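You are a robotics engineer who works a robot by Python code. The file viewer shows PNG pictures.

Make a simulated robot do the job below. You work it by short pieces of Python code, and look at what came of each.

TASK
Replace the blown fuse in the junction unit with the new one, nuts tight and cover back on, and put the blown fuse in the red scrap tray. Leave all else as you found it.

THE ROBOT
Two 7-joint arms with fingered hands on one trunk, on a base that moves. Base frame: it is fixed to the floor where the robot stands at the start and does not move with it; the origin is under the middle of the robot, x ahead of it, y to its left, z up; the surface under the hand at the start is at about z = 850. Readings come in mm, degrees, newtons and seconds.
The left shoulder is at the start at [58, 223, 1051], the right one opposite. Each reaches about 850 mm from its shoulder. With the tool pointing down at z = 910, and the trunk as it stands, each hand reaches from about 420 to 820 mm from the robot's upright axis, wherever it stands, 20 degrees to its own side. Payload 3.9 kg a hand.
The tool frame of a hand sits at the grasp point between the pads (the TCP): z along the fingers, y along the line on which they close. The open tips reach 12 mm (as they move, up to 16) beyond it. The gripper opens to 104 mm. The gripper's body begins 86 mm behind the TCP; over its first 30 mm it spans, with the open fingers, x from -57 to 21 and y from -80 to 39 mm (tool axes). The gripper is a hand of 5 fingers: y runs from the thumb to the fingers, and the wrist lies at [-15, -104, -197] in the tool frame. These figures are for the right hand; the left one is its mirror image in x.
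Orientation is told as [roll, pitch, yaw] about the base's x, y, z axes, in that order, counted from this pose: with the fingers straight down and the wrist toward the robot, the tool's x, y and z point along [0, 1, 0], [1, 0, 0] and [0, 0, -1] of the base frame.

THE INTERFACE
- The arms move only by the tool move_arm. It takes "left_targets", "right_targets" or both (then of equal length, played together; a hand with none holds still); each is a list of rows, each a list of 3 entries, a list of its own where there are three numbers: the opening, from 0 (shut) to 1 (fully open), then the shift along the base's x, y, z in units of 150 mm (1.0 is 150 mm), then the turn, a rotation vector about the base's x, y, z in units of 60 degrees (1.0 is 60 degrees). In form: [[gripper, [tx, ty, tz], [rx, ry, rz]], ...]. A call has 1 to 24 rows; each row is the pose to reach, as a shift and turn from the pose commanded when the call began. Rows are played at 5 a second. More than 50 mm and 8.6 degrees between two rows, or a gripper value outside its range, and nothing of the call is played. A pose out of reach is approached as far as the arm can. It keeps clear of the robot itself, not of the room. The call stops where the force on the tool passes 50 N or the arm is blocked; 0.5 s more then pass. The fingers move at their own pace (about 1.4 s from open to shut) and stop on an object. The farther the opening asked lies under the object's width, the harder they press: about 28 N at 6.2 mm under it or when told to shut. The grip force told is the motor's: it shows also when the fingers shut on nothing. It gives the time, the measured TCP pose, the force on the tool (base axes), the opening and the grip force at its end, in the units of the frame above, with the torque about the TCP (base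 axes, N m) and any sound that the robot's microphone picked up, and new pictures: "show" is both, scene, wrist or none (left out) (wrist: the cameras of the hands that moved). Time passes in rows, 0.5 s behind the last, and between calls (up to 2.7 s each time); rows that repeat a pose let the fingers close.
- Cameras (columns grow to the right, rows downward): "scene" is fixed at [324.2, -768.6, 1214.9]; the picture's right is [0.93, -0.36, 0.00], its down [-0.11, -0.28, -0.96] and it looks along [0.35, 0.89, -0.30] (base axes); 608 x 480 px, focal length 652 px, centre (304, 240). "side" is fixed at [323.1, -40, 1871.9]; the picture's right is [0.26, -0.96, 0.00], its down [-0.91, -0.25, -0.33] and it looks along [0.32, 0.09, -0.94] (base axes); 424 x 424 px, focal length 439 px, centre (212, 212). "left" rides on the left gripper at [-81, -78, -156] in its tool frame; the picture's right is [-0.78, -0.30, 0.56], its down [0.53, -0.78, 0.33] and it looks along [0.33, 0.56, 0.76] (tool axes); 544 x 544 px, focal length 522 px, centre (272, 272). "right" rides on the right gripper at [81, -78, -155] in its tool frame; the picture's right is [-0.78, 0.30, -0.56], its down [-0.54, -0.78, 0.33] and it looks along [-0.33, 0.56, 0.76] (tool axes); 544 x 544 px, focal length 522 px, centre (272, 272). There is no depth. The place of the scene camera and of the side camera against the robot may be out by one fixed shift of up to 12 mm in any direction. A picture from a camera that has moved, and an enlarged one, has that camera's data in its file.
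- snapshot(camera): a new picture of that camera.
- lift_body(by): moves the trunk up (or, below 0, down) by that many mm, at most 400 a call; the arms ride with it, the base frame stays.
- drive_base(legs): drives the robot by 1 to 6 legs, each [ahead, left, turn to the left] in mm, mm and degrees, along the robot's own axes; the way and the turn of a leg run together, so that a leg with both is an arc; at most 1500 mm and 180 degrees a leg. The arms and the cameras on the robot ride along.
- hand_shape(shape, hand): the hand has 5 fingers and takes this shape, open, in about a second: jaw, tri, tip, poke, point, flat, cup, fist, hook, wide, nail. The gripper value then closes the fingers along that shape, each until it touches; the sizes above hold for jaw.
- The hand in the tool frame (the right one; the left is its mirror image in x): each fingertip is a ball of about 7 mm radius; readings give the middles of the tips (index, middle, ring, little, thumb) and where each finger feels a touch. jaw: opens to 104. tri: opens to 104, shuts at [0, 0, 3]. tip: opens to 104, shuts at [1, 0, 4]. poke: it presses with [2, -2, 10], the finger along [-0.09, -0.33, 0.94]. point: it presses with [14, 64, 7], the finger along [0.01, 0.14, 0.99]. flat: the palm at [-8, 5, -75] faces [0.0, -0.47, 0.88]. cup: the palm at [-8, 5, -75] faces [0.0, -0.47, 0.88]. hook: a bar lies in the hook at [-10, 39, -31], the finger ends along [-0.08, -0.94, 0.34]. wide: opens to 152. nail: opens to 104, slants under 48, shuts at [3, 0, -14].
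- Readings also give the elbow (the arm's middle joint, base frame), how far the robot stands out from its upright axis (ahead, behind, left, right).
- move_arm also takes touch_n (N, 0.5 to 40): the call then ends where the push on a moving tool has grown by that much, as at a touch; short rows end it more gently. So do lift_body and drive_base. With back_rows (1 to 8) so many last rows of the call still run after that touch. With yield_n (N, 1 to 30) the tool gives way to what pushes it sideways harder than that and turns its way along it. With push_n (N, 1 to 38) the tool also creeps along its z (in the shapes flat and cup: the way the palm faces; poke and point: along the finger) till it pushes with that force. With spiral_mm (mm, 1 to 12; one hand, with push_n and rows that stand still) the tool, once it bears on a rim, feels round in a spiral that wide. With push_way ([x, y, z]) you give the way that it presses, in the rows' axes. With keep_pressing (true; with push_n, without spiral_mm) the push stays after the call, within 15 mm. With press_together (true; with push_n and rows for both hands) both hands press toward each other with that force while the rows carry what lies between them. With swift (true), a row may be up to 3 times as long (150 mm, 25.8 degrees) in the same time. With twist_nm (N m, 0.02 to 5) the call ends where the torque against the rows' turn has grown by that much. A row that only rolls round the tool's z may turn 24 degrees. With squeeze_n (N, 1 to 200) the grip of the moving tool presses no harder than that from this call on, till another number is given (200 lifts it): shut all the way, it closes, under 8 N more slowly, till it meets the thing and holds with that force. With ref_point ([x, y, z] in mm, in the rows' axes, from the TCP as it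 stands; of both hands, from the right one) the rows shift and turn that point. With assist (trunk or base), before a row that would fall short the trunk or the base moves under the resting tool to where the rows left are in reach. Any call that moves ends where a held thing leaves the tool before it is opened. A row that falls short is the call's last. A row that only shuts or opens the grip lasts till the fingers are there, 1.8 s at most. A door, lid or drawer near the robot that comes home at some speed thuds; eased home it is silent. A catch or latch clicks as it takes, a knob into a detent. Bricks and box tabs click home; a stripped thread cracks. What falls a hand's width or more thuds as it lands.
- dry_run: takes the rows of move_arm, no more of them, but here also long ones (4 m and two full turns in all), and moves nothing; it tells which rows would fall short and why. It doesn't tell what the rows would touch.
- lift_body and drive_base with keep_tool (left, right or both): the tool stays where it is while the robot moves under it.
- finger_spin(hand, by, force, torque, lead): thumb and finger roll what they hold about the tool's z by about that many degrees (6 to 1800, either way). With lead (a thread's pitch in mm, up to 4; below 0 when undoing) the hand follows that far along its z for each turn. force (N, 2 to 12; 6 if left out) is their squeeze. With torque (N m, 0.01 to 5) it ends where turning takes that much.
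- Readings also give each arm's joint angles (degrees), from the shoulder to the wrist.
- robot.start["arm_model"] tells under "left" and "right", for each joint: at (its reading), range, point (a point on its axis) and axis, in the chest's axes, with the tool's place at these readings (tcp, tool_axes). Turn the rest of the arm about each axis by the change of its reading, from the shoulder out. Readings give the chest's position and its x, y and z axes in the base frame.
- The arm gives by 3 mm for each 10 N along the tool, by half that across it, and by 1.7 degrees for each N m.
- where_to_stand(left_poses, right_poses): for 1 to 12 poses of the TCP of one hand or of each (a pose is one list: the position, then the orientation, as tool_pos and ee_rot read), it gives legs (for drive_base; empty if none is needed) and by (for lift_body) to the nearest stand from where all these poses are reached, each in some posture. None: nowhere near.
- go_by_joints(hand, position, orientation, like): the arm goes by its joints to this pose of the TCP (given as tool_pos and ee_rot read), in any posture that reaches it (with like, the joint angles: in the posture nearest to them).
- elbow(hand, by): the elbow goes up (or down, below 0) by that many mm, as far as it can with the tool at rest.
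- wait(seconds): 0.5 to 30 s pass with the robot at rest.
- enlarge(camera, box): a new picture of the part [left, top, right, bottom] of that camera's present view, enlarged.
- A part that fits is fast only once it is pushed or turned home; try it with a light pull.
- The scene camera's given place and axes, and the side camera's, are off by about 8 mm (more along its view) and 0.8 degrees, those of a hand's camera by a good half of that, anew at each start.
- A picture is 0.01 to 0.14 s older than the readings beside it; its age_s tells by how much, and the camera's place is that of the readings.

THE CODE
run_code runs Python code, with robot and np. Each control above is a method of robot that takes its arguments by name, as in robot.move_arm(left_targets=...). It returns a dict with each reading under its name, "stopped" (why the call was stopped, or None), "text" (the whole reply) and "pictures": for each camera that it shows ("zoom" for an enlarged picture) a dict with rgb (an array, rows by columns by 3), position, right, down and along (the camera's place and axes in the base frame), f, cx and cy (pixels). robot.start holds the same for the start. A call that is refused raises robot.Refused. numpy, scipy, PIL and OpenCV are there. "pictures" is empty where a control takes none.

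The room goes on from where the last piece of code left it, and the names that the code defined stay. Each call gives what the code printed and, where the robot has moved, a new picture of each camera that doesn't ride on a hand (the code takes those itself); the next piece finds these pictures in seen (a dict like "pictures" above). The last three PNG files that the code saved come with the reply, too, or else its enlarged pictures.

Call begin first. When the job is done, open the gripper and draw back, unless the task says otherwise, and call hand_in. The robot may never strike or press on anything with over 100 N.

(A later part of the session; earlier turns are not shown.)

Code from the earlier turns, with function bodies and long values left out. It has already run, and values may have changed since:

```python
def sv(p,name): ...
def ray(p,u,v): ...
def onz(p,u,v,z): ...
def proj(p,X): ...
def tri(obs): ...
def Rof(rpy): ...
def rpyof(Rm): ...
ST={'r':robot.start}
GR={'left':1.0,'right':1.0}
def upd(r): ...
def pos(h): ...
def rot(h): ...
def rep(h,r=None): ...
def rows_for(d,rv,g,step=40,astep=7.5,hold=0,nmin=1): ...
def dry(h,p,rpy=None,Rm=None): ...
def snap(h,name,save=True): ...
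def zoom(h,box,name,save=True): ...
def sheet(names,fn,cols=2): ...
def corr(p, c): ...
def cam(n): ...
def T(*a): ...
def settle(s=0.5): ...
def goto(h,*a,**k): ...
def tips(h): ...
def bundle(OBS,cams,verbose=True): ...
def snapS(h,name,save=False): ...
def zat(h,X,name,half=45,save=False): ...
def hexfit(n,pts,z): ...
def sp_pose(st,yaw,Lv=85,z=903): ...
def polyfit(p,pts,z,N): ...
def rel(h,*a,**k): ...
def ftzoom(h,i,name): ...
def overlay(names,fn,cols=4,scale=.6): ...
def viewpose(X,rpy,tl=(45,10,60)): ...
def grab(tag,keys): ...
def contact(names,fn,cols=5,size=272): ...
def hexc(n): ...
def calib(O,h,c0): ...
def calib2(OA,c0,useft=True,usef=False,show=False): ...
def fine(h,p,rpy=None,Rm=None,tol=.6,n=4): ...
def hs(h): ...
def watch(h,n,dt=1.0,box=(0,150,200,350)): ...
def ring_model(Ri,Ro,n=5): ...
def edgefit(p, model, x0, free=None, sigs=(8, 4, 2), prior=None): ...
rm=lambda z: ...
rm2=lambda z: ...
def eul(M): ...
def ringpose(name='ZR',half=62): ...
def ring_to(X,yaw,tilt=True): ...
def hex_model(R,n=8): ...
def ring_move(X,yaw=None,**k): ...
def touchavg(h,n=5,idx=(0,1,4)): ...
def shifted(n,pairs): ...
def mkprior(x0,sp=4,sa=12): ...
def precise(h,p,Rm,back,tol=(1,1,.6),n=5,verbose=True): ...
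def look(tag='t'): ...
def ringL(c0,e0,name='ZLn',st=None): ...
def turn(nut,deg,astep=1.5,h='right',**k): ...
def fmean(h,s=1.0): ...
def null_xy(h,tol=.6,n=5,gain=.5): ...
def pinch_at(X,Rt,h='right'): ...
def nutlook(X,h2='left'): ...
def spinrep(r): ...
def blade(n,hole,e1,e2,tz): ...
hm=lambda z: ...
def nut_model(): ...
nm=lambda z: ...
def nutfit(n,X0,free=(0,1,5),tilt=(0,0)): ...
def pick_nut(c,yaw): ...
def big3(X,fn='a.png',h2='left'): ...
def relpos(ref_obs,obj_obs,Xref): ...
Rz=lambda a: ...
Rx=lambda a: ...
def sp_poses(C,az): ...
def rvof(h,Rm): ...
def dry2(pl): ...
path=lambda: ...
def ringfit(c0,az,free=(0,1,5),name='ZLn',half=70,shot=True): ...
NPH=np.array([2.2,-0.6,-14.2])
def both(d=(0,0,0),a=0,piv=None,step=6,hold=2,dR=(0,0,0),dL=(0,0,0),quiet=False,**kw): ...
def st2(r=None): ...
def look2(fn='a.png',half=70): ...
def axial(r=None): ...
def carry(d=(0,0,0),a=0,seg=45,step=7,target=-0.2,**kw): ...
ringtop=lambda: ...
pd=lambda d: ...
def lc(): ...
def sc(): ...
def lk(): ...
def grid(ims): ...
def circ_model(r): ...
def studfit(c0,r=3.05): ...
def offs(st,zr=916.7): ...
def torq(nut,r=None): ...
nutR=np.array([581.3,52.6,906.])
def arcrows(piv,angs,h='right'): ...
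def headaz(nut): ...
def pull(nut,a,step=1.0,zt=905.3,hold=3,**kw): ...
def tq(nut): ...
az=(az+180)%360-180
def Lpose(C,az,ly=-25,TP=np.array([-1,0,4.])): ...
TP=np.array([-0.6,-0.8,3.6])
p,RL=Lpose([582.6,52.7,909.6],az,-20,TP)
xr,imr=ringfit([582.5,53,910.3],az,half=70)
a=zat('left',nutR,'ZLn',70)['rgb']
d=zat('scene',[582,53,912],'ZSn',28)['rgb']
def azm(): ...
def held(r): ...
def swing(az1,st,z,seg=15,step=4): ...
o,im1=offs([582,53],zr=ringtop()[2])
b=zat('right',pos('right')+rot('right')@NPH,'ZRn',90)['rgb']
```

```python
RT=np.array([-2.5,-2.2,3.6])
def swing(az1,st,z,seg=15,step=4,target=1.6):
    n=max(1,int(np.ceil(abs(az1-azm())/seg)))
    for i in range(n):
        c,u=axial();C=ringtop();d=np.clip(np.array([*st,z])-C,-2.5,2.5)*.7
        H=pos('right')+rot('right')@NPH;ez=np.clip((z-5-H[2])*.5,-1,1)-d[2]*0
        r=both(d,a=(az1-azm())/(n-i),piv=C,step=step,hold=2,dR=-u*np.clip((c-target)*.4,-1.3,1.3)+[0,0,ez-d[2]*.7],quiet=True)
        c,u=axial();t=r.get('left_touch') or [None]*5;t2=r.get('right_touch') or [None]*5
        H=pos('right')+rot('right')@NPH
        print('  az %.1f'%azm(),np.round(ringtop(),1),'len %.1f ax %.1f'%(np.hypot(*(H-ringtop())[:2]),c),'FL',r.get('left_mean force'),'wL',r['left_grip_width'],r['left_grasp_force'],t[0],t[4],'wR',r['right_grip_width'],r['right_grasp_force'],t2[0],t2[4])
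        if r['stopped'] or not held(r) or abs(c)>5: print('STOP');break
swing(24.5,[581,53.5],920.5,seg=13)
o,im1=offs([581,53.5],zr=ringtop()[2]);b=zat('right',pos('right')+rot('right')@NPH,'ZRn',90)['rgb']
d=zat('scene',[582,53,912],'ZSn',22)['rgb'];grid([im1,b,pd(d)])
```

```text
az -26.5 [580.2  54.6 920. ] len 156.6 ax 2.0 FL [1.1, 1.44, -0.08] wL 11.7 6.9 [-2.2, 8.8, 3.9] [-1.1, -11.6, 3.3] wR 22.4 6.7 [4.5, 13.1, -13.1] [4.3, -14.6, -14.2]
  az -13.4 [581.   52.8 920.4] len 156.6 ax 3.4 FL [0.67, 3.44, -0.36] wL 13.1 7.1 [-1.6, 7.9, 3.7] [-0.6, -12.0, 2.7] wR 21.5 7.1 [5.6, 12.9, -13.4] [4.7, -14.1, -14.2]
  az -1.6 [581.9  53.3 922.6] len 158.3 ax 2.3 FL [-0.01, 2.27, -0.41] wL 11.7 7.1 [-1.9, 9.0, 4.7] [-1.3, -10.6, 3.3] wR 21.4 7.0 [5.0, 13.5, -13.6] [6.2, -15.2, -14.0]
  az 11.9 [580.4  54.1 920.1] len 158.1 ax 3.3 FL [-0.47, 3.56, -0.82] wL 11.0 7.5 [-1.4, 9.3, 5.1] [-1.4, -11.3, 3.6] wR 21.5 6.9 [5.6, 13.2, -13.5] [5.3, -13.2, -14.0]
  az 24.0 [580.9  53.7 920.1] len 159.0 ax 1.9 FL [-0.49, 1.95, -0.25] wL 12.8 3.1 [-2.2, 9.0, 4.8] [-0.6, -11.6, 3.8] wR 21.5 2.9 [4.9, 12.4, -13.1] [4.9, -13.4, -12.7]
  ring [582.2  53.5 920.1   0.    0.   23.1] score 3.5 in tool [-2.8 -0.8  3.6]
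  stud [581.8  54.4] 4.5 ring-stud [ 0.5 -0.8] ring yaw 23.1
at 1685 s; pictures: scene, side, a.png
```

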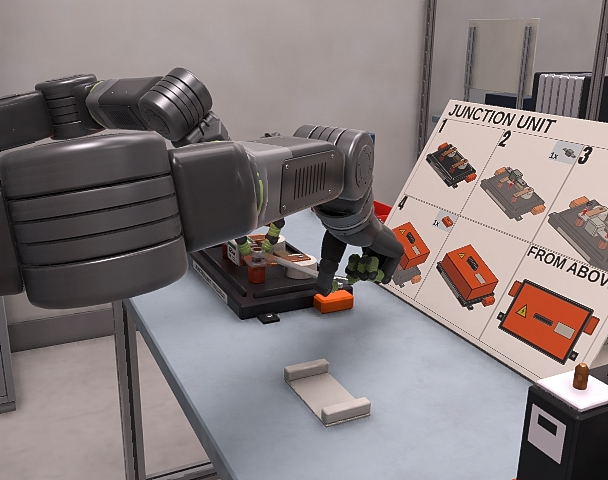

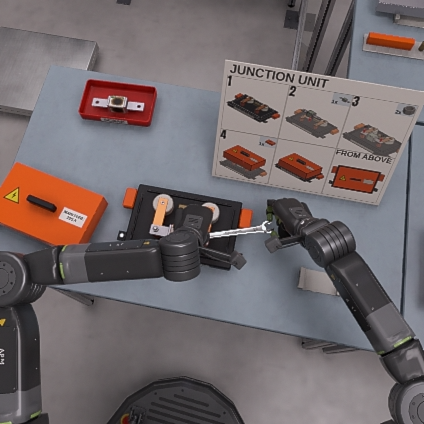

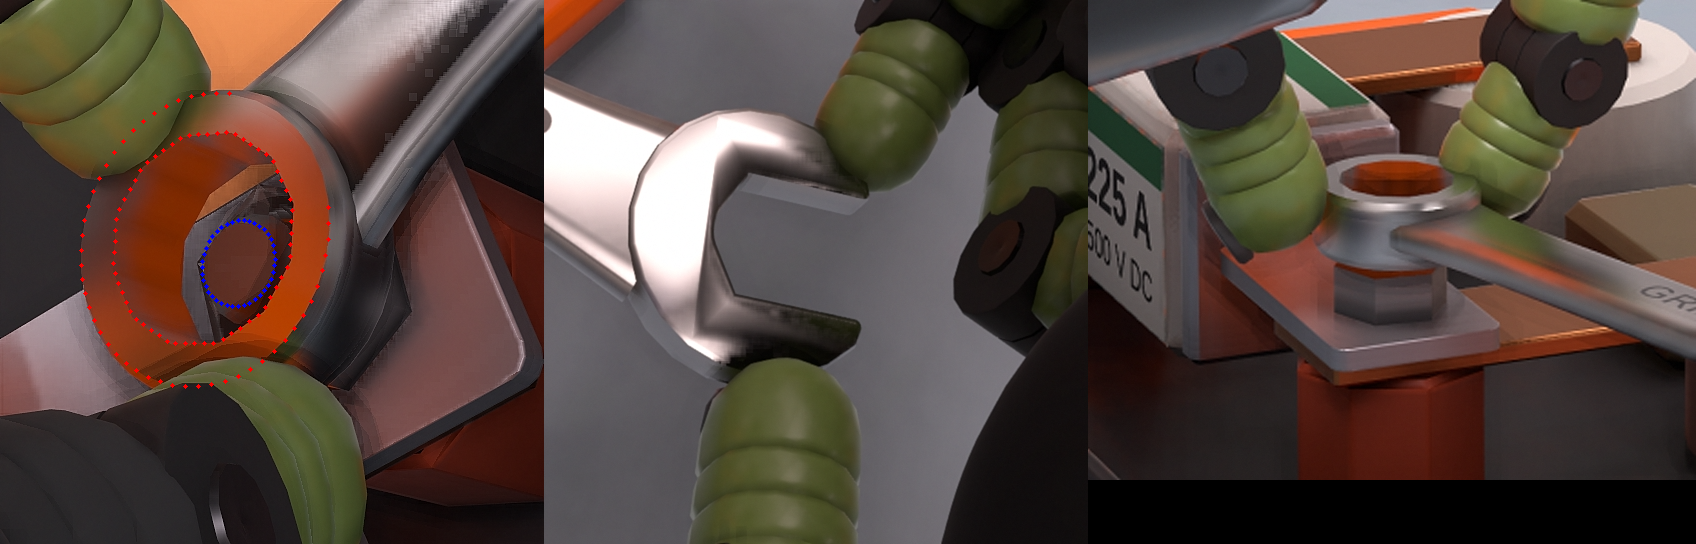

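```python
c,u=axial()
both([-0.6,0.7,-1.5],a=1.7,dR=u*0.6,step=1.0,hold=2,touch_n=3.5)
o,im1=offs([581,53.5],zr=ringtop()[2])
r=both([0,0,-7.5],step=.5,hold=2,touch_n=2.5)
o,im2=offs([581,53.5],zr=ringtop()[2]);b=zat('right',pos('right')+rot('right')@NPH,'ZRn',90)['rgb']
d=zat('scene',[582,53,912],'ZSn',22)['rgb'];grid([im2,b,pd(d)])
```

```text
l [582.0, 56.8, 922.8] [0.1, 0.2, 5.9] F [-1.94, 4.22, -0.56] w 11.5 g 7.0 touch [[-2.0, 8.8, 5.0], None, None, None, [-1.3, -11.2, 4.3]]
  r [649.8, -86.8, 900.0] [14.8, 0.1, 27.1] F [1.33, -3.76, -0.37] w 20.9 g 7.1 touch [[4.9, 12.8, -13.1], None, None, None, [4.4, -14.2, -13.9]]
  t 1686.6 ringtop [580.1  54.1 919.2] az 26.1 len 158.7 dz -4.9 
  ring [581.9  54.9 919.2   0.    0.   25.5] score 3.2 in tool [-1.9 -0.2  3.6]
  stud [581.6  53.9] 4.6 ring-stud [0.3 1. ] ring yaw 25.5
  l [582.1, 56.3, 913.5] [0.4, 0.2, 6.5] F [-1.62, 3.31, 0.31] w 11.3 g 6.9 touch [[-2.1, 9.9, 4.8], None, None, None, [-1.6, -10.6, 4.1]]
  r [650.6, -87.5, 891.6] [14.7, -0.1, 26.9] F [2.0, -4.26, -0.68] w 20.8 g 6.6 touch [[5.2, 12.9, -13.0], None, None, None, [5.4, -14.2, -13.7]]
  t 1690.2 ringtop [580.2  53.6 909.9] az 26.3 len 159.2 dz -4.0 
  ring [581.7  52.5 909.9   0.    0.   26.1] score 3.7 in tool [-3.7 -0.8  3.6]
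  stud [581.   51.6] 4.1 ring-stud [0.7 0.9] ring yaw 26.1
at 1690 s; pictures: scene, side, a.png
```

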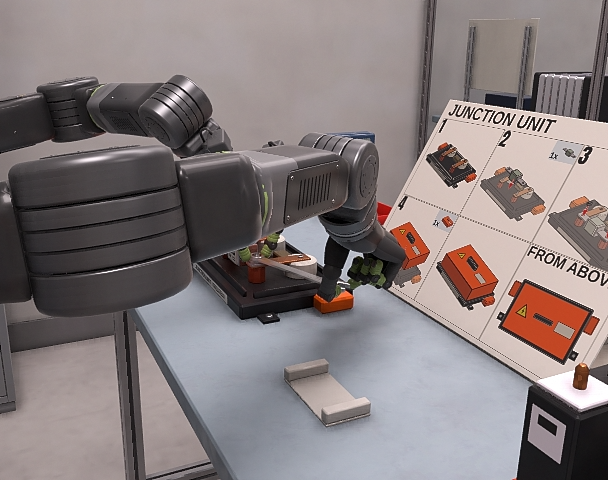

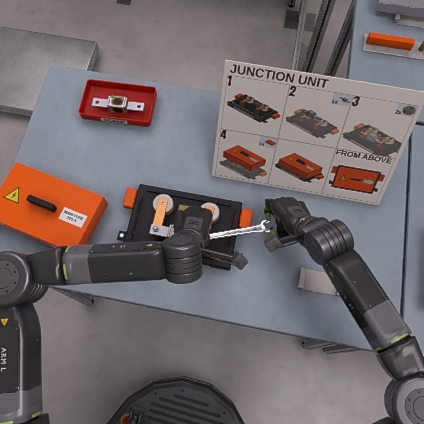

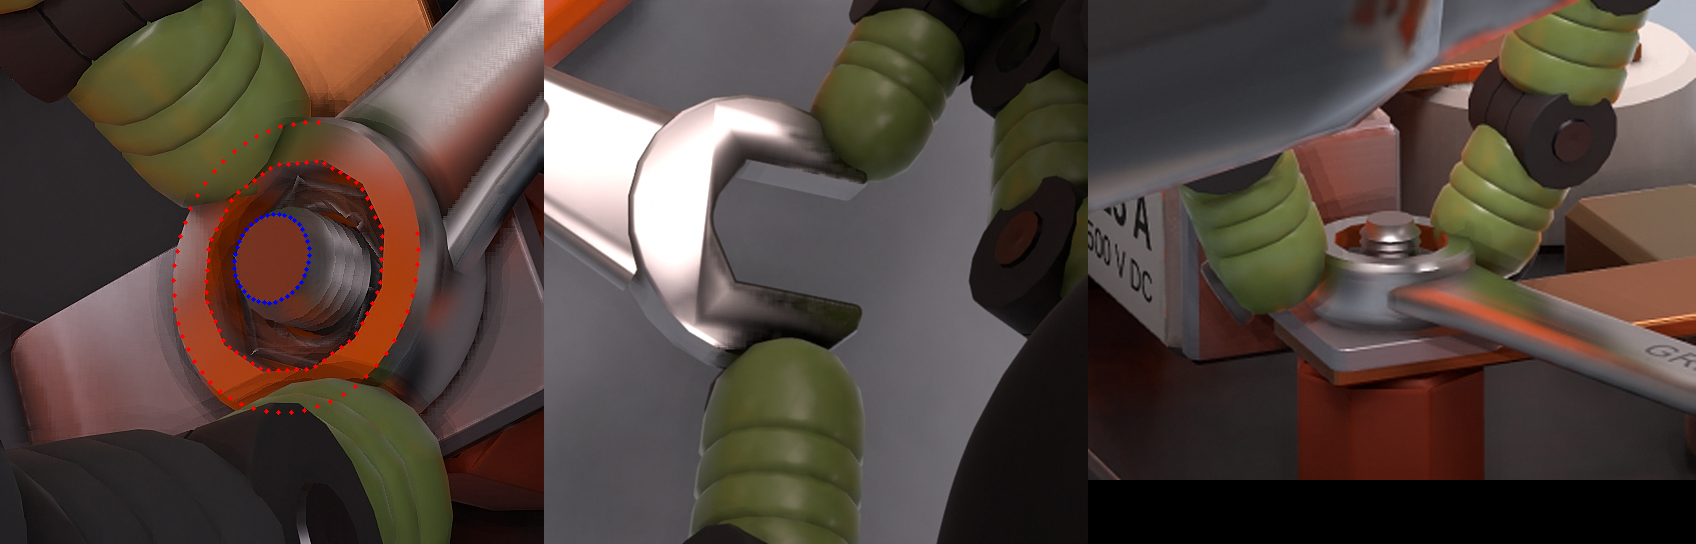

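```python
c,u=axial()
r=upd(robot.move_arm(right_targets=[[0.0,[0,0,0],[0,0,0]]]*5,squeeze_n=2));st2()
for i in range(4):
    r=rel('right',u*1.9,step=.5,hold=3,quiet=True,touch_n=4);tq(nutR)
b=zat('right',pos('right')+rot('right')@NPH,'ZRn',90)['rgb'];a=zat('left',nutR,'ZLn',60)['rgb'];grid([a,b])
```

```text
l [582.2, 56.3, 913.4] [0.4, 0.2, 6.5] F [-1.72, 3.67, 0.7] w 11.3 g 6.6 touch [[-1.2, 8.8, 4.0], None, None, None, [-0.4, -10.8, 4.2]]
  r [650.4, -87.0, 891.5] [14.7, -0.1, 26.9] F [1.87, -3.88, -0.62] w 22.2 g 1.7 touch [[5.1, 13.4, -12.8], None, None, None, [5.1, -14.7, -13.9]]
  t 1691.7 ringtop [580.3  53.6 909.8] az 26.3 len 158.6 dz -4.0 
 az 26.0 M -0.03 F(t,r,z) [-0.2 -5.  -0.1] z 906.0 R 157.0 w 22.3 2.1 [4.9, 12.9, -13.5] [3.4, -15.7, -14.1] tipy 18.5 -19.9
 az 26.5 M -0.05 F(t,r,z) [-0.2 -6.5 -0.3] z 906.3 R 155.3 w 22.5 2.4 [4.1, 14.1, -12.3] [3.3, -15.1, -14.1] tipy 18.5 -20.5
 az 26.3 M 0.01 F(t,r,z) [ 0.1 -4.8 -0.7] z 906.0 R 152.7 w 22.7 1.4 [3.2, 13.7, -12.6] [2.2, -15.8, -13.8] tipy 18.9 -20.7
 az 26.0 M 0.01 F(t,r,z) [ 0.  -5.  -0.5] z 906.6 R 152.2 w 22.8 2.0 [3.2, 14.1, -13.4] [1.5, -14.7, -14.8] tipy 18.9 -20.7
at 1698 s; pictures: scene, side, a.png
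```

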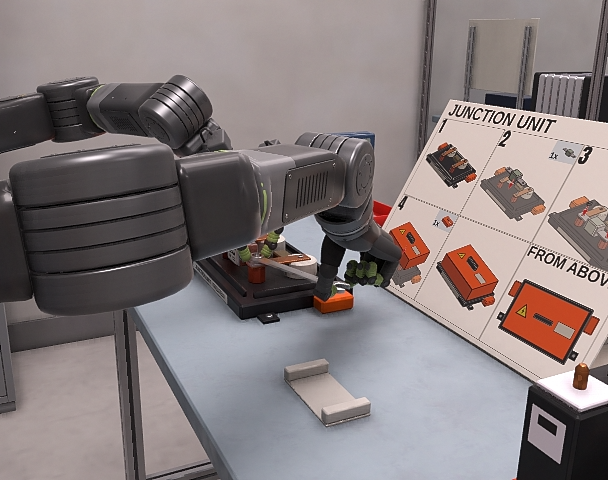

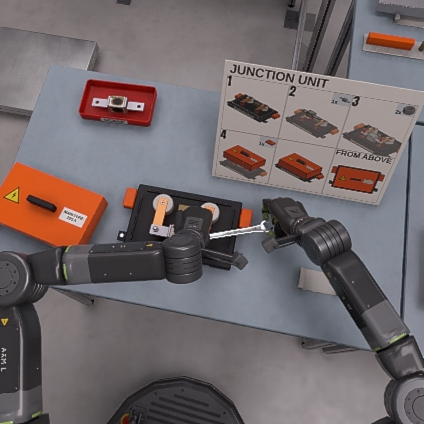

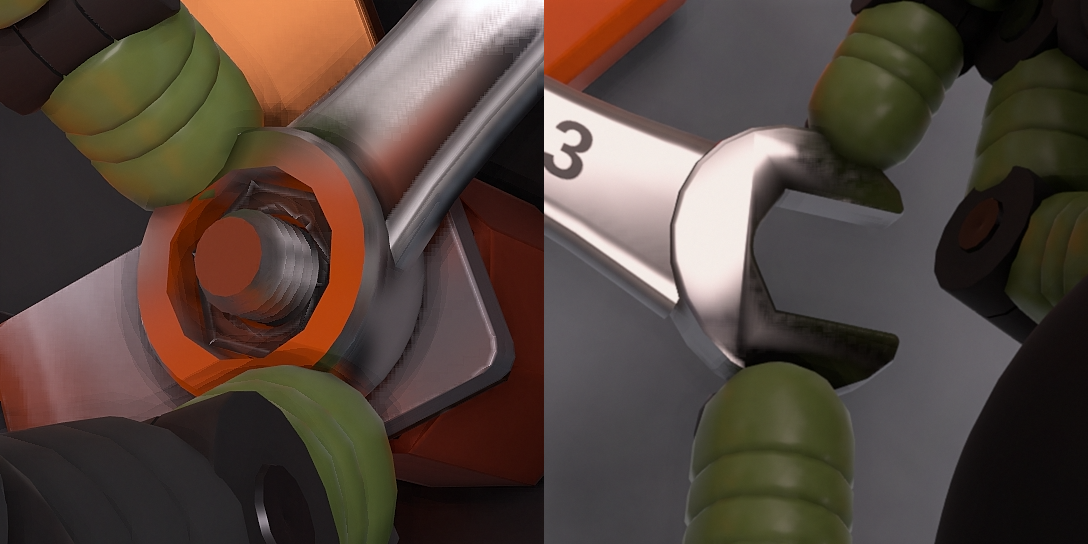

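```python
r=rel('right',u*1.3,step=.5,hold=3,quiet=True,touch_n=4);tq(nutR)
r=upd(robot.move_arm(right_targets=[[0.0,[0,0,0],[0,0,0]]]*5,squeeze_n=8));tq(nutR)
GR['left']=25/104;rel('left',[0,0,1],hold=4);rel('left',[0,0,35],step=5,hold=0)
pull(nutR,0);pull(nutR,0)
goto('left',[575,110,965],Rm=Rof([0,0,-20]),step=15,astep=4,touch_n=5)
goto('left',[562,170,962],Rm=Rof([0,0,-80]),step=15,astep=4,hold=1,touch_n=5)
settle();tq(nutR)
for i in range(10):
    if pull(nutR,-4,step=1.5,touch_n=5)>0.8: break
a=zat('left',nutR,'ZLn',45)['rgb'];b=zat('right',pos('right')+rot('right')@NPH,'ZRn',90)['rgb'];grid([a,b])
```

```text
az 26.5 M 0.04 F(t,r,z) [ 0.1 -6.  -0.4] z 907.0 R 149.9 w 23.2 2.5 [2.9, 15.2, -13.0] [2.5, -15.1, -14.7] tipy 18.9 -20.7
 az 26.6 M 0.03 F(t,r,z) [ 0.  -6.2 -0.5] z 907.1 R 149.9 w 23.2 8.7 [3.1, 14.5, -13.3] [2.8, -15.2, -14.6] tipy 18.9 -20.0
left t 1702.8 pos [582.4, 56.8, 914.0] rot [0.3, 0.2, 6.4] F [0.1, 0.3, -1.2] M [-0.02, 0.01, -0.02] w 25.1 g 0.1 stop None
left t 1704.5 pos [581.8, 57.3, 949.2] rot [0.3, 0.2, 6.4] F [-0.5, -1.0, -0.7] M [-0.03, -0.04, -0.01] w 25.1 g 0.0 stop None
 az 26.4 M 0.01 F(t,r,z) [-0.  -5.5 -0.4] z 906.7 R 150.3 w 22.9 8.3 [3.1, 14.5, -13.0] [2.6, -14.0, -14.1] tipy 18.9 -21.2
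 az 26.3 M 0.07 F(t,r,z) [ 0.2 -3.8 -0.2] z 906.8 R 149.5 w 23.1 8.5 [2.8, 13.8, -13.0] [2.8, -16.3, -14.0] tipy 17.1 -21.2
left t 1709.6 pos [574.9, 109.0, 966.5] rot [-0.2, -0.5, -20.3] F [0.3, 0.6, 1.0] M [0.01, 0.01, 0.02] w 25.1 g 0.1 stop None
left t 1714.5 pos [561.4, 169.2, 961.5] rot [0.0, 0.0, -79.9] F [0.3, -0.6, 0.5] M [0.0, 0.0, -0.01] w 25.1 g 0.0 stop None
 az 26.2 M 0.00 F(t,r,z) [-0.5 -3.9 -0.6] z 906.5 R 149.3 w 23.4 8.2 [2.3, 14.2, -14.0] [3.1, -15.0, -14.8] tipy 17.3 -20.7
 az 22.3 M 0.29 F(t,r,z) [ 1.6 -2.7  0.1] z 904.5 R 149.9 w 23.7 8.1 [3.1, 14.4, -13.1] [2.6, -15.0, -15.0] tipy 17.3 -20.7
 az 19.2 M 0.38 F(t,r,z) [ 2.3 -0.1  0.3] z 905.2 R 151.3 w 23.8 8.4 [2.4, 13.5, -13.9] [2.8, -14.4, -15.6] tipy 17.3 -20.7
 az 14.4 M 0.35 F(t,r,z) [2.  0.9 0.7] z 906.0 R 151.9 w 22.7 8.0 [3.2, 14.0, -12.8] [2.5, -15.1, -13.9] tipy 19.0 -20.7
 az 10.7 M 0.38 F(t,r,z) [ 2.5 -0.6  1.4] z 904.9 R 151.0 w 22.7 7.3 [2.2, 14.8, -12.7] [3.1, -14.9, -14.2] tipy 19.0 -20.1
 az 7.4 M 0.46 F(t,r,z) [2.8 0.4 0.8] z 905.1 R 151.4 w 22.7 7.8 [2.6, 14.4, -13.2] [3.0, -15.3, -13.9] tipy 19.0 -20.1
 az 2.1 M 0.52 F(t,r,z) [3.2 1.1 1.1] z 906.9 R 151.6 w 22.6 8.3 [2.8, 13.1, -12.5] [3.3, -14.7, -13.5] tipy 19.0 -20.1
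 az -1.5 M 0.43 F(t,r,z) [2.8 0.6 1.2] z 906.0 R 151.8 w 22.6 7.5 [3.0, 13.7, -13.0] [3.2, -14.4, -14.1] tipy 19.0 -20.1
 az -5.2 M 0.44 F(t,r,z) [2.9 0.7 1.2] z 905.2 R 151.1 w 23.1 8.2 [3.1, 13.7, -14.2] [3.0, -14.6, -14.1] tipy 18.3 -20.1
 az -9.0 M 0.50 F(t,r,z) [ 3.  -0.9  1.8] z 903.8 R 150.8 w 22.9 7.5 [3.5, 13.8, -13.7] [2.2, -15.3, -14.1] tipy 19.0 -20.1
 az -13.2 M 0.49 F(t,r,z) [3.1 0.6 1. ] z 906.0 R 151.3 w 22.9 7.9 [2.9, 13.8, -13.9] [3.9, -15.3, -14.0] tipy 19.0 -19.8
at 1739 s; pictures: scene, side, a.png
```

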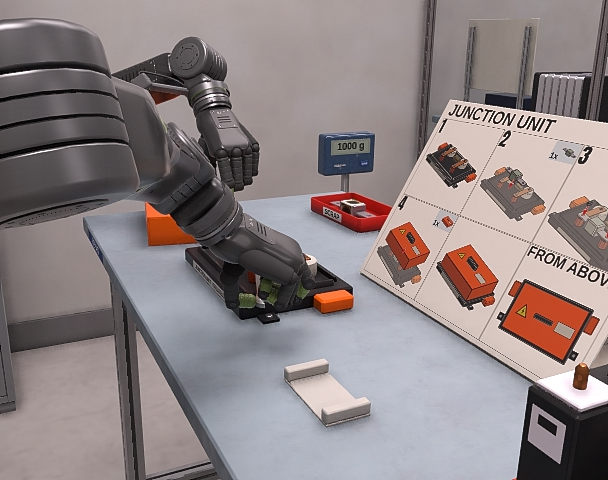

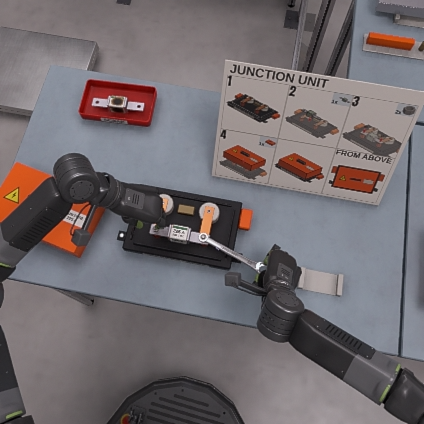

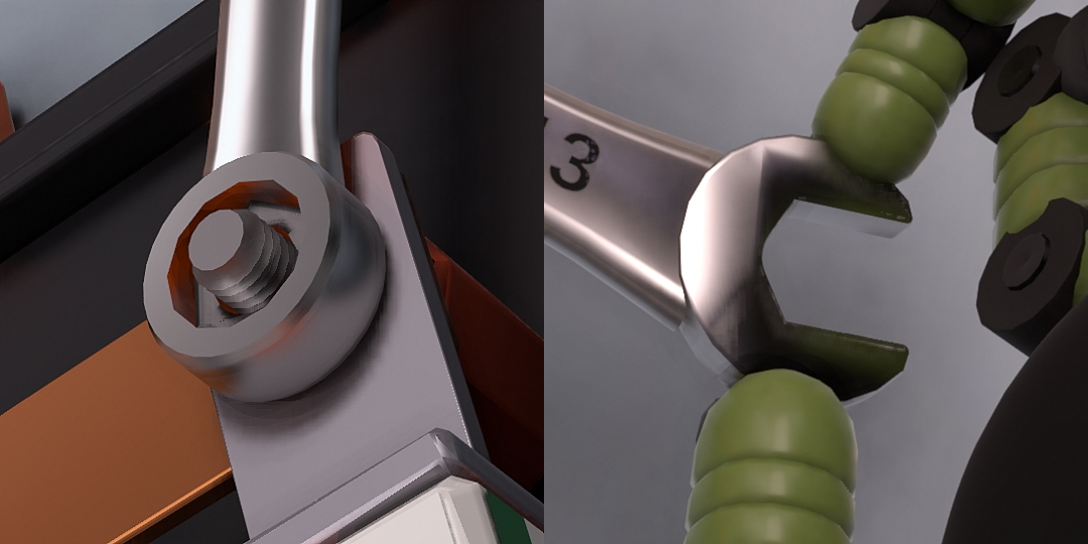

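```python
for i in range(10):
    if pull(nutR,-4,step=1.5,touch_n=5)>0.95: break
a=zat('left',nutR,'ZLn',45)['rgb'];b=zat('right',pos('right')+rot('right')@NPH,'ZRn',90)['rgb'];grid([a,b])
```

```text
az -17.6 M 0.54 F(t,r,z) [3.4 0.1 1.4] z 905.2 R 152.6 w 23.1 7.7 [2.7, 15.2, -14.9] [4.5, -15.2, -15.7] tipy 19.0 -19.8
 az -21.3 M 0.55 F(t,r,z) [ 3.3 -0.1  1.8] z 905.2 R 151.2 w 22.9 8.0 [2.4, 13.7, -14.0] [4.0, -15.3, -15.3] tipy 19.0 -19.8
 az -25.3 M 0.60 F(t,r,z) [3.6 0.6 1. ] z 905.3 R 152.2 w 22.9 7.7 [3.8, 14.3, -13.4] [4.4, -15.3, -14.8] tipy 19.0 -19.8
 az -28.9 M 0.63 F(t,r,z) [3.9 0.6 1.4] z 905.6 R 151.6 w 22.9 8.2 [3.7, 13.9, -14.2] [2.9, -14.9, -14.8] tipy 19.0 -19.8
 az -33.1 M 0.57 F(t,r,z) [ 3.6 -0.1  1.6] z 905.6 R 152.1 w 22.8 7.6 [2.4, 15.4, -13.8] [2.1, -15.5, -14.9] tipy 19.0 -19.8
 az -37.2 M 0.64 F(t,r,z) [ 4.3 -0.1  1.6] z 905.4 R 151.7 w 22.8 7.8 [3.6, 14.9, -13.8] [3.3, -15.3, -14.7] tipy 19.0 -19.8
 az -41.1 M 0.73 F(t,r,z) [4.9 0.2 2.2] z 904.8 R 151.2 w 22.8 8.3 [3.2, 14.8, -14.3] [2.2, -15.6, -13.5] tipy 19.0 -19.8
 az -45.0 M 0.76 F(t,r,z) [ 4.9 -0.3  1.8] z 906.2 R 152.6 w 22.8 8.1 [3.0, 14.9, -13.6] [3.5, -15.5, -14.5] tipy 19.0 -19.6
 az -49.3 M 0.73 F(t,r,z) [4.5 0.9 1.8] z 904.5 R 151.8 w 22.8 8.3 [3.0, 15.4, -13.6] [3.7, -15.0, -13.4] tipy 19.0 -19.6
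 az -53.3 M 0.81 F(t,r,z) [5.1 0.2 2.3] z 905.5 R 151.5 w 23.3 7.7 [2.2, 14.2, -13.9] [3.3, -15.5, -14.7] tipy 19.0 -20.0
at 1763 s; pictures: scene, side, a.png
```

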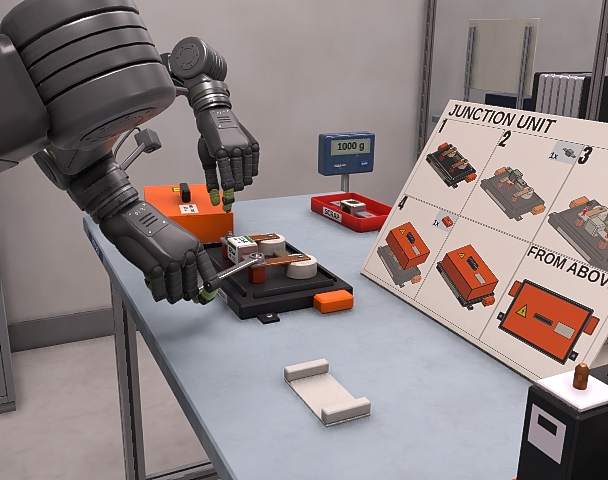

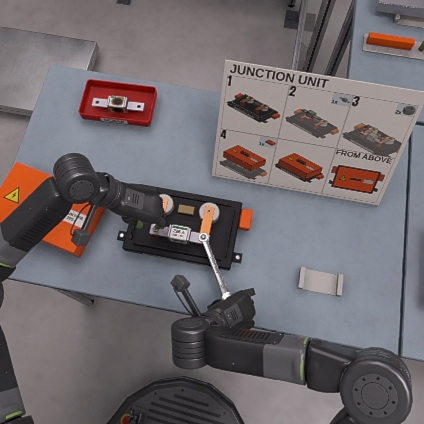

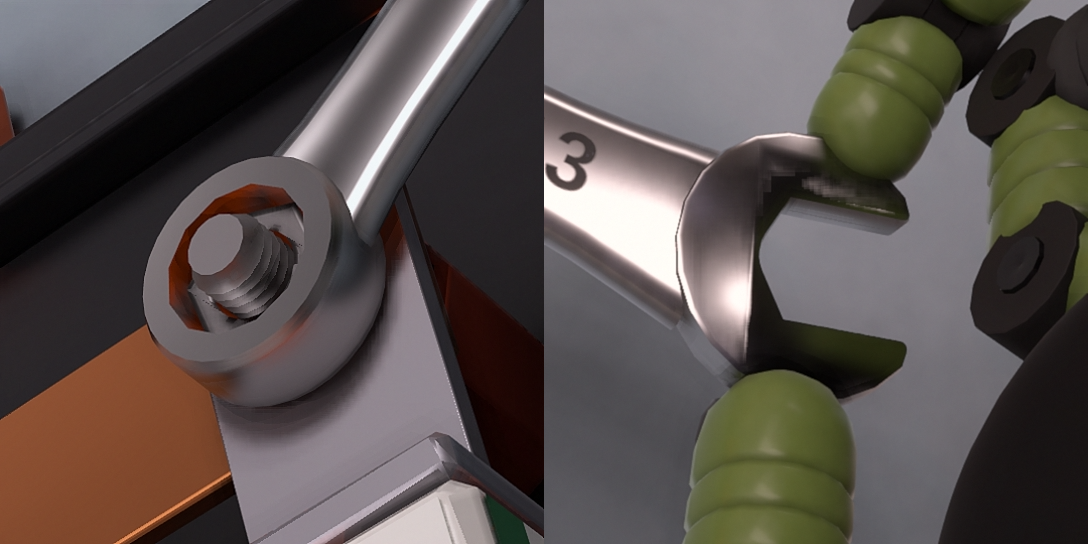

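```python
r=upd(robot.move_arm(right_targets=[[0.0,[0,0,0],[0,0,0]]]*4,squeeze_n=11));tq(nutR)
for i in range(8):
    if pull(nutR,-3,step=1.3,zt=906.5,touch_n=5)>1.25: break
a=zat('left',nutR,'ZLn',45)['rgb'];b=zat('right',pos('right')+rot('right')@NPH,'ZRn',90)['rgb'];d=zat('scene',[582,53,908],'ZSn',22)['rgb'];grid([a,b,pd(d)])
```

```text
az -53.4 M 0.70 F(t,r,z) [4.8 0.1 2.6] z 905.5 R 151.8 w 22.9 10.9 [4.4, 15.3, -13.7] [3.2, -14.6, -15.1] tipy 19.0 -20.0
 az -55.6 M 0.77 F(t,r,z) [ 5.1 -1.   1.7] z 906.4 R 151.0 w 23.0 11.1 [4.1, 15.0, -12.6] [3.4, -13.9, -13.7] tipy 19.6 -20.0
 az -58.8 M 1.00 F(t,r,z) [6.5 1.5 1.9] z 904.3 R 152.5 w 22.9 10.9 [3.7, 15.4, -14.6] [3.0, -13.8, -14.1] tipy 19.6 -18.9
  stop: stopped in row 6 (right hand): the force on the tool changed by as much as was asked; the 
 az -59.3 M 1.05 F(t,r,z) [6.3 1.1 2. ] z 906.3 R 152.0 w 24.0 11.0 [3.2, 16.2, -13.7] [4.2, -12.2, -13.8] tipy 20.1 -18.9
  stop: stopped in row 5 (right hand): the force on the tool changed by as much as was asked; the 
 az -58.7 M 0.84 F(t,r,z) [ 5.4 -2.6  1.7] z 905.2 R 154.7 w 23.7 11.4 [3.9, 15.7, -12.5] [4.1, -13.4, -15.0] tipy 20.1 -19.1
  stop: stopped in row 6 (right hand): the force on the tool changed by as much as was asked; the 
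 az -59.1 M 0.83 F(t,r,z) [ 5.4 -3.   1.5] z 904.8 R 153.7 w 23.5 11.2 [4.6, 16.2, -13.2] [5.3, -13.1, -12.8] tipy 20.1 -19.1
  stop: stopped in row 6 (right hand): the force on the tool changed by as much as was asked; the 
 az -59.3 M 1.00 F(t,r,z) [ 6.4 -3.7  1.2] z 905.5 R 154.5 w 23.5 11.2 [3.6, 16.0, -12.6] [3.6, -12.6, -14.8] tipy 20.1 -18.0
  stop: stopped in row 6 (right hand): the force on the tool changed by as much as was asked; the 
 az -59.1 M 0.97 F(t,r,z) [ 6.2 -2.2  1. ] z 904.8 R 154.7 w 23.3 11.7 [4.2, 15.9, -14.1] [4.4, -12.2, -14.7] tipy 19.2 -18.8
  stop: stopped in row 6 (right hand): the force on the tool changed by as much as was asked; the 
 az -59.1 M 1.00 F(t,r,z) [ 6.3 -3.3  0.7] z 905.3 R 156.1 w 23.0 10.9 [4.0, 14.6, -15.2] [4.4, -13.9, -15.5] tipy 18.7 -18.8
at 1782 s; pictures: scene, side, a.png
```

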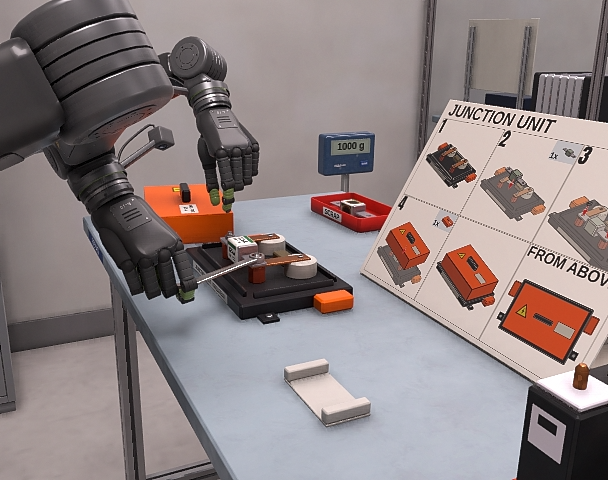

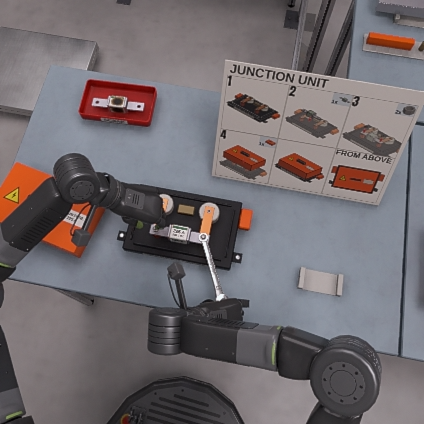

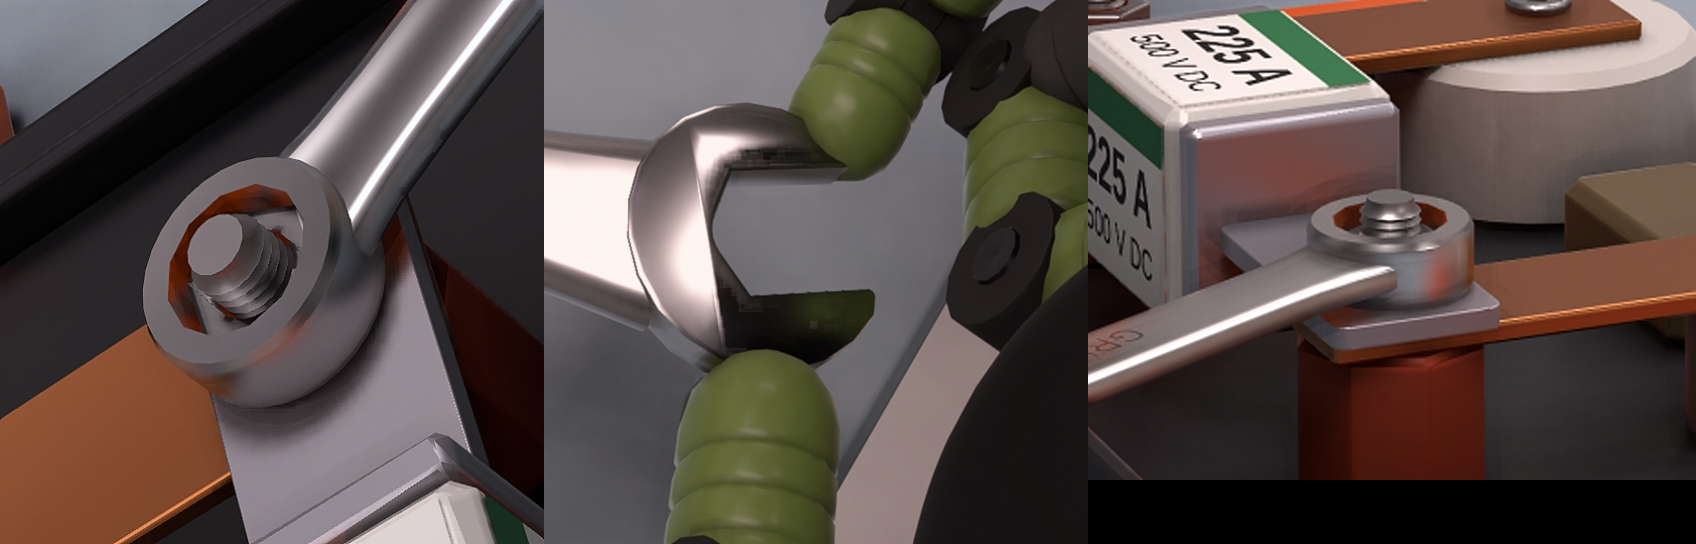

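```python
rep('right');az,H=headaz(nutR);yaw=ST['r']['right_ee_rot'][2];print(az,yaw)
tdir=Rz(az)[:,0];rdir=Rz(az)[:,1]
rel('right',tdir*4.5,step=1,hold=3,quiet=True);tq(nutR)
r=upd(robot.move_arm(right_targets=[[0.0,[0,0,0],[0,0,0]]]*4,squeeze_n=4));tq(nutR)
for i in range(3):
    az,H=headaz(nutR);yaw=ST['r']['right_ee_rot'][2]
    rel('right',rdir*0.8,[0,0,(az+1-yaw)/(3-i)],astep=1,hold=3,quiet=True,ref_point=list(H-pos('right')));tq(nutR)
rep('right')
a=zat('left',nutR,'ZLn',45)['rgb'];b=zat('right',pos('right')+rot('right')@NPH,'ZRn',90)['rgb'];grid([a,b])
```

```text
right t 1781.7 pos [448.9, -27.7, 891.0] rot [14.6, 0.0, -71.3] F [-0.2, -7.2, 0.8] M [0.15, 0.02, 0.02] w 23.0 g 10.9 stop None
-59.09383876237766 -71.3
 az -58.3 M 0.39 F(t,r,z) [ 2.1 -3.5  0. ] z 905.2 R 154.5 w 22.4 11.0 [3.7, 14.5, -13.8] [4.1, -13.8, -14.7] tipy 18.4 -18.8
 az -58.3 M 0.28 F(t,r,z) [ 1.6 -3.9  0.5] z 905.2 R 154.2 w 23.0 3.6 [3.4, 14.0, -14.3] [4.3, -14.2, -13.5] tipy 19.1 -19.7
 az -58.3 M 0.25 F(t,r,z) [ 1.8 -4.3 -0.1] z 906.3 R 154.2 w 23.0 4.0 [4.1, 14.6, -13.6] [4.0, -13.8, -13.1] tipy 18.1 -19.7
 az -57.7 M 0.27 F(t,r,z) [ 2.2 -7.2  0.3] z 905.1 R 153.7 w 23.1 4.4 [3.8, 15.2, -12.8] [3.8, -13.4, -15.1] tipy 18.1 -19.7
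 az -58.0 M 0.50 F(t,r,z) [ 3.5 -3.8  1.1] z 905.2 R 152.7 w 23.9 4.2 [3.3, 14.9, -14.5] [2.6, -14.6, -13.7] tipy 18.1 -19.7
right t 1790.1 pos [453.3, -28.1, 890.9] rot [14.2, 0.2, -56.6] F [-1.9, -4.0, 0.0] M [0.08, -0.04, -0.03] w 23.9 g 4.2 stop None
at 1790 s; pictures: scene, side, a.png
```

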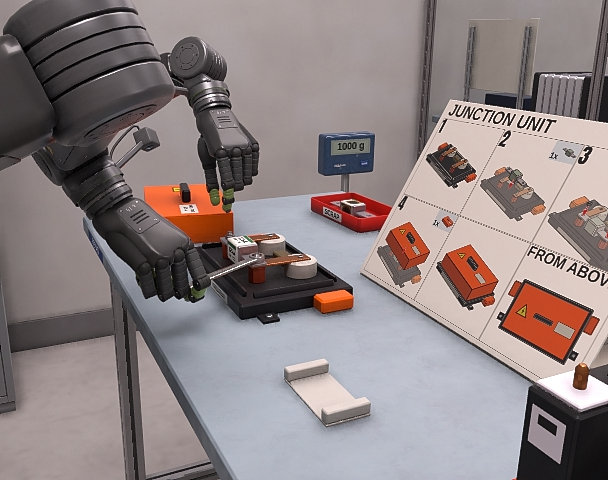

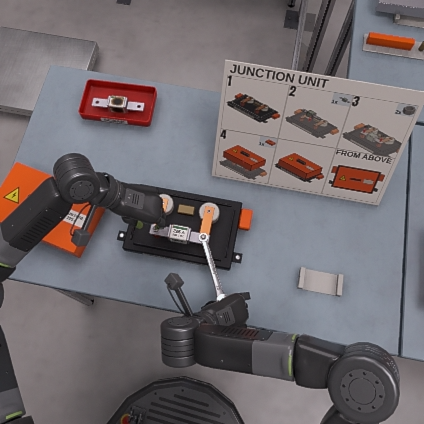

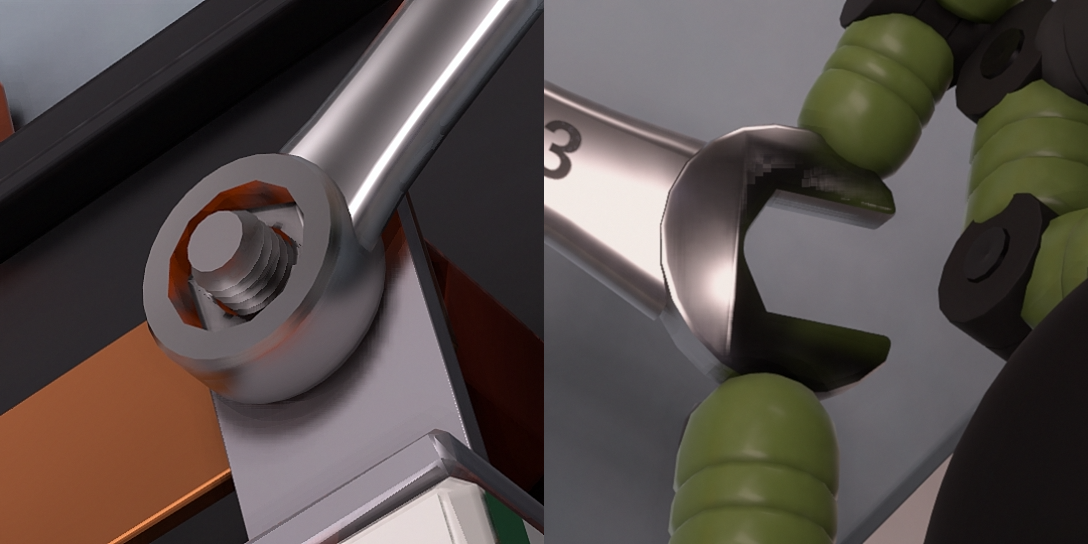

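```python
az,H=headaz(nutR);tdir=Rz(az)[:,0];rdir=Rz(az)[:,1]
rel('right',rdir*2.0+tdir*4.5,step=.7,hold=3,quiet=True);tq(nutR)
r=upd(robot.move_arm(right_targets=[[0.0,[0,0,0],[0,0,0]]]*4,squeeze_n=7));tq(nutR)
pull(nutR,0);pull(nutR,0)
nutL=np.array([574.6,164.5,906.])
def Rpose(nut,az,z=905.3):
    RR=Rz(az+1)@Rx(15)@Rof([0,0,0]);H=np.array([*nut[:2],z])+Rz(az)@np.array([0,-151,0]);return H-RR@NPH,RR
pl=lambda p:[*map(float,p[0]),*map(float,rpyof(p[1]))]
for end in (-112,-130,-150,-170):
    azs=np.linspace(-45,end,5)
    try:
        r=robot.where_to_stand(right_poses=[pl(Rpose(nutL,a)) for a in azs],left_poses=[pl(Lpose([*nutL[:2],912],a,-20,TP)) for a in azs])
        print(end,r['text'][:400])
    except Exception as e: print(end,e)
```

```text
az -56.9 M 0.09 F(t,r,z) [ 0.9 -4.9  0. ] z 905.3 R 151.5 w 23.8 4.5 [2.8, 14.0, -12.8] [2.3, -14.7, -13.9] tipy 18.1 -21.1
 az -56.9 M 0.07 F(t,r,z) [ 0.6 -4.7 -0. ] z 905.2 R 151.5 w 24.1 7.0 [3.4, 14.4, -13.4] [2.0, -15.5, -15.0] tipy 18.1 -19.9
 az -56.8 M 0.07 F(t,r,z) [ 0.6 -3.8  0.4] z 904.8 R 151.7 w 24.0 6.7 [3.2, 13.9, -13.8] [1.9, -15.4, -14.9] tipy 18.1 -19.9
 az -56.9 M 0.10 F(t,r,z) [ 0.8 -3.5  0.1] z 905.6 R 153.1 w 22.9 6.9 [2.3, 14.7, -13.3] [2.9, -15.2, -14.0] tipy 18.1 -21.1
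-112 legs: [[150.0, 150.0, 0.0]]
by: 100.0
-130 legs: [[225.0, 300.0, 0.0], [0.0, 0.0, -15.0]]
by: 200.0
-150 legs: [[225.0, 300.0, 0.0], [0.0, 0.0, -15.0]]
by: 200.0
-170 legs: [[225.0, 300.0, 0.0], [0.0, 0.0, -15.0]]
by: 200.0
at 1795 s; pictures: scene, side
```

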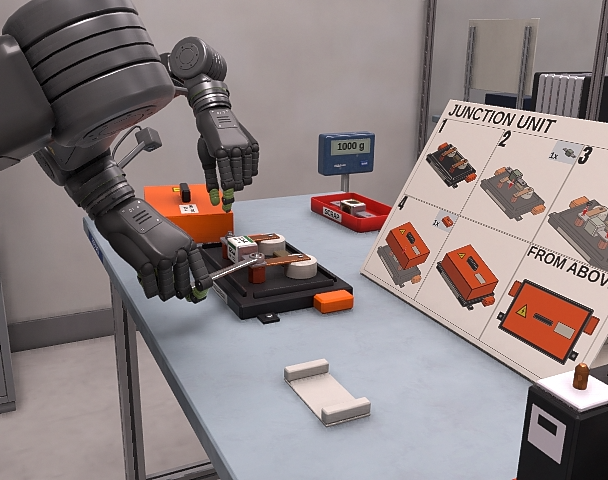

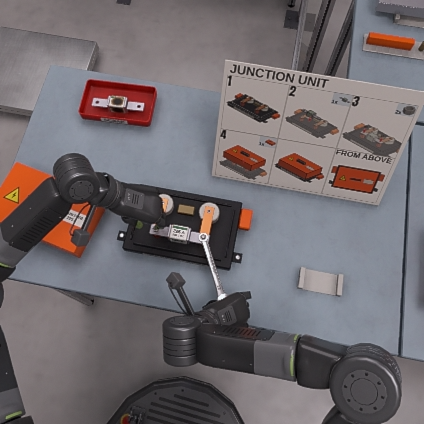

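```python
def reseat_head(nut,R=149.5,sq=7):
    upd(robot.move_arm(right_targets=[[0.0,[0,0,0],[0,0,0]]]*4,squeeze_n=1.2))
    for i in range(4):
        az,H=headaz(nut);e=np.hypot(*(H-nut)[:2])-R
        if abs(e)<.7 and i: break
        rel('right',Rz(az)[:,1]*np.clip(e,-2,2),step=.5,hold=3,quiet=True);tq(nut)
    settle(1.5);tq(nut)
    upd(robot.move_arm(right_targets=[[0.0,[0,0,0],[0,0,0]]]*5,squeeze_n=sq));tq(nut)
reseat_head(nutR)
b=zat('right',pos('right')+rot('right')@NPH,'ZRn',90)['rgb']
az,H=headaz(nutR)
p,RL=Lpose([582,52.8,909.8],az,-20,TP)
GR['left']=25/104
goto('left',p+[0,0,45],Rm=RL,step=12,touch_n=4,hold=1)
goto('left',p+[0,0,14],Rm=RL,step=5,touch_n=3,hold=1);settle()
xr,imr=ringfit([581.5,53,910.3],az,half=80)
d=zat('scene',[582,53,915],'ZSn',35)['rgb'];grid([b,imr,pd(d)]);tq(nutR)
```

```text
az -57.2 M 0.07 F(t,r,z) [ 0.4 -3.7  0.1] z 904.9 R 150.5 w 24.2 1.3 [2.0, 15.5, -12.5] [2.2, -14.4, -14.7] tipy 18.8 -21.2
 az -57.2 M 0.01 F(t,r,z) [ 0.  -5.1  0. ] z 906.5 R 149.3 w 24.5 1.4 [2.8, 15.0, -12.5] [2.8, -14.8, -15.3] tipy 20.6 -21.2
 az -57.2 M 0.04 F(t,r,z) [ 0.3 -5.  -0.1] z 906.5 R 149.3 w 24.5 0.4 [2.1, 15.1, -12.3] [2.7, -15.0, -14.9] tipy 20.6 -21.2
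 az -57.2 M 0.05 F(t,r,z) [ 0.5 -4.7  0.1] z 906.5 R 149.2 w 24.1 7.0 [2.1, 13.0, -15.0] [2.6, -14.6, -15.2] tipy 18.8 -21.1
left t 1807.9 pos [581.7, 51.2, 959.5] rot [0.2, 0.1, -77.5] F [0.5, 0.0, 0.0] M [0.0, -0.03, 0.01] w 25.1 g 0.0 stop None
left t 1810.2 pos [581.4, 53.3, 927.2] rot [-0.1, -0.3, -77.0] F [-0.3, -0.8, 0.4] M [-0.03, 0.0, 0.06] w 25.1 g 0.1 stop None
  ring [583.   51.8 910.3   0.    0.  -57.5] score 4.6 in tool [ 1.3  1.8 16.9]
 az -57.1 M 0.15 F(t,r,z) [ 0.7 -5.4  0.3] z 906.5 R 149.5 w 23.7 7.0 [3.1, 13.2, -13.8] [2.5, -15.2, -15.2] tipy 18.8 -20.8
at 1811 s; pictures: scene, side, a.png
```

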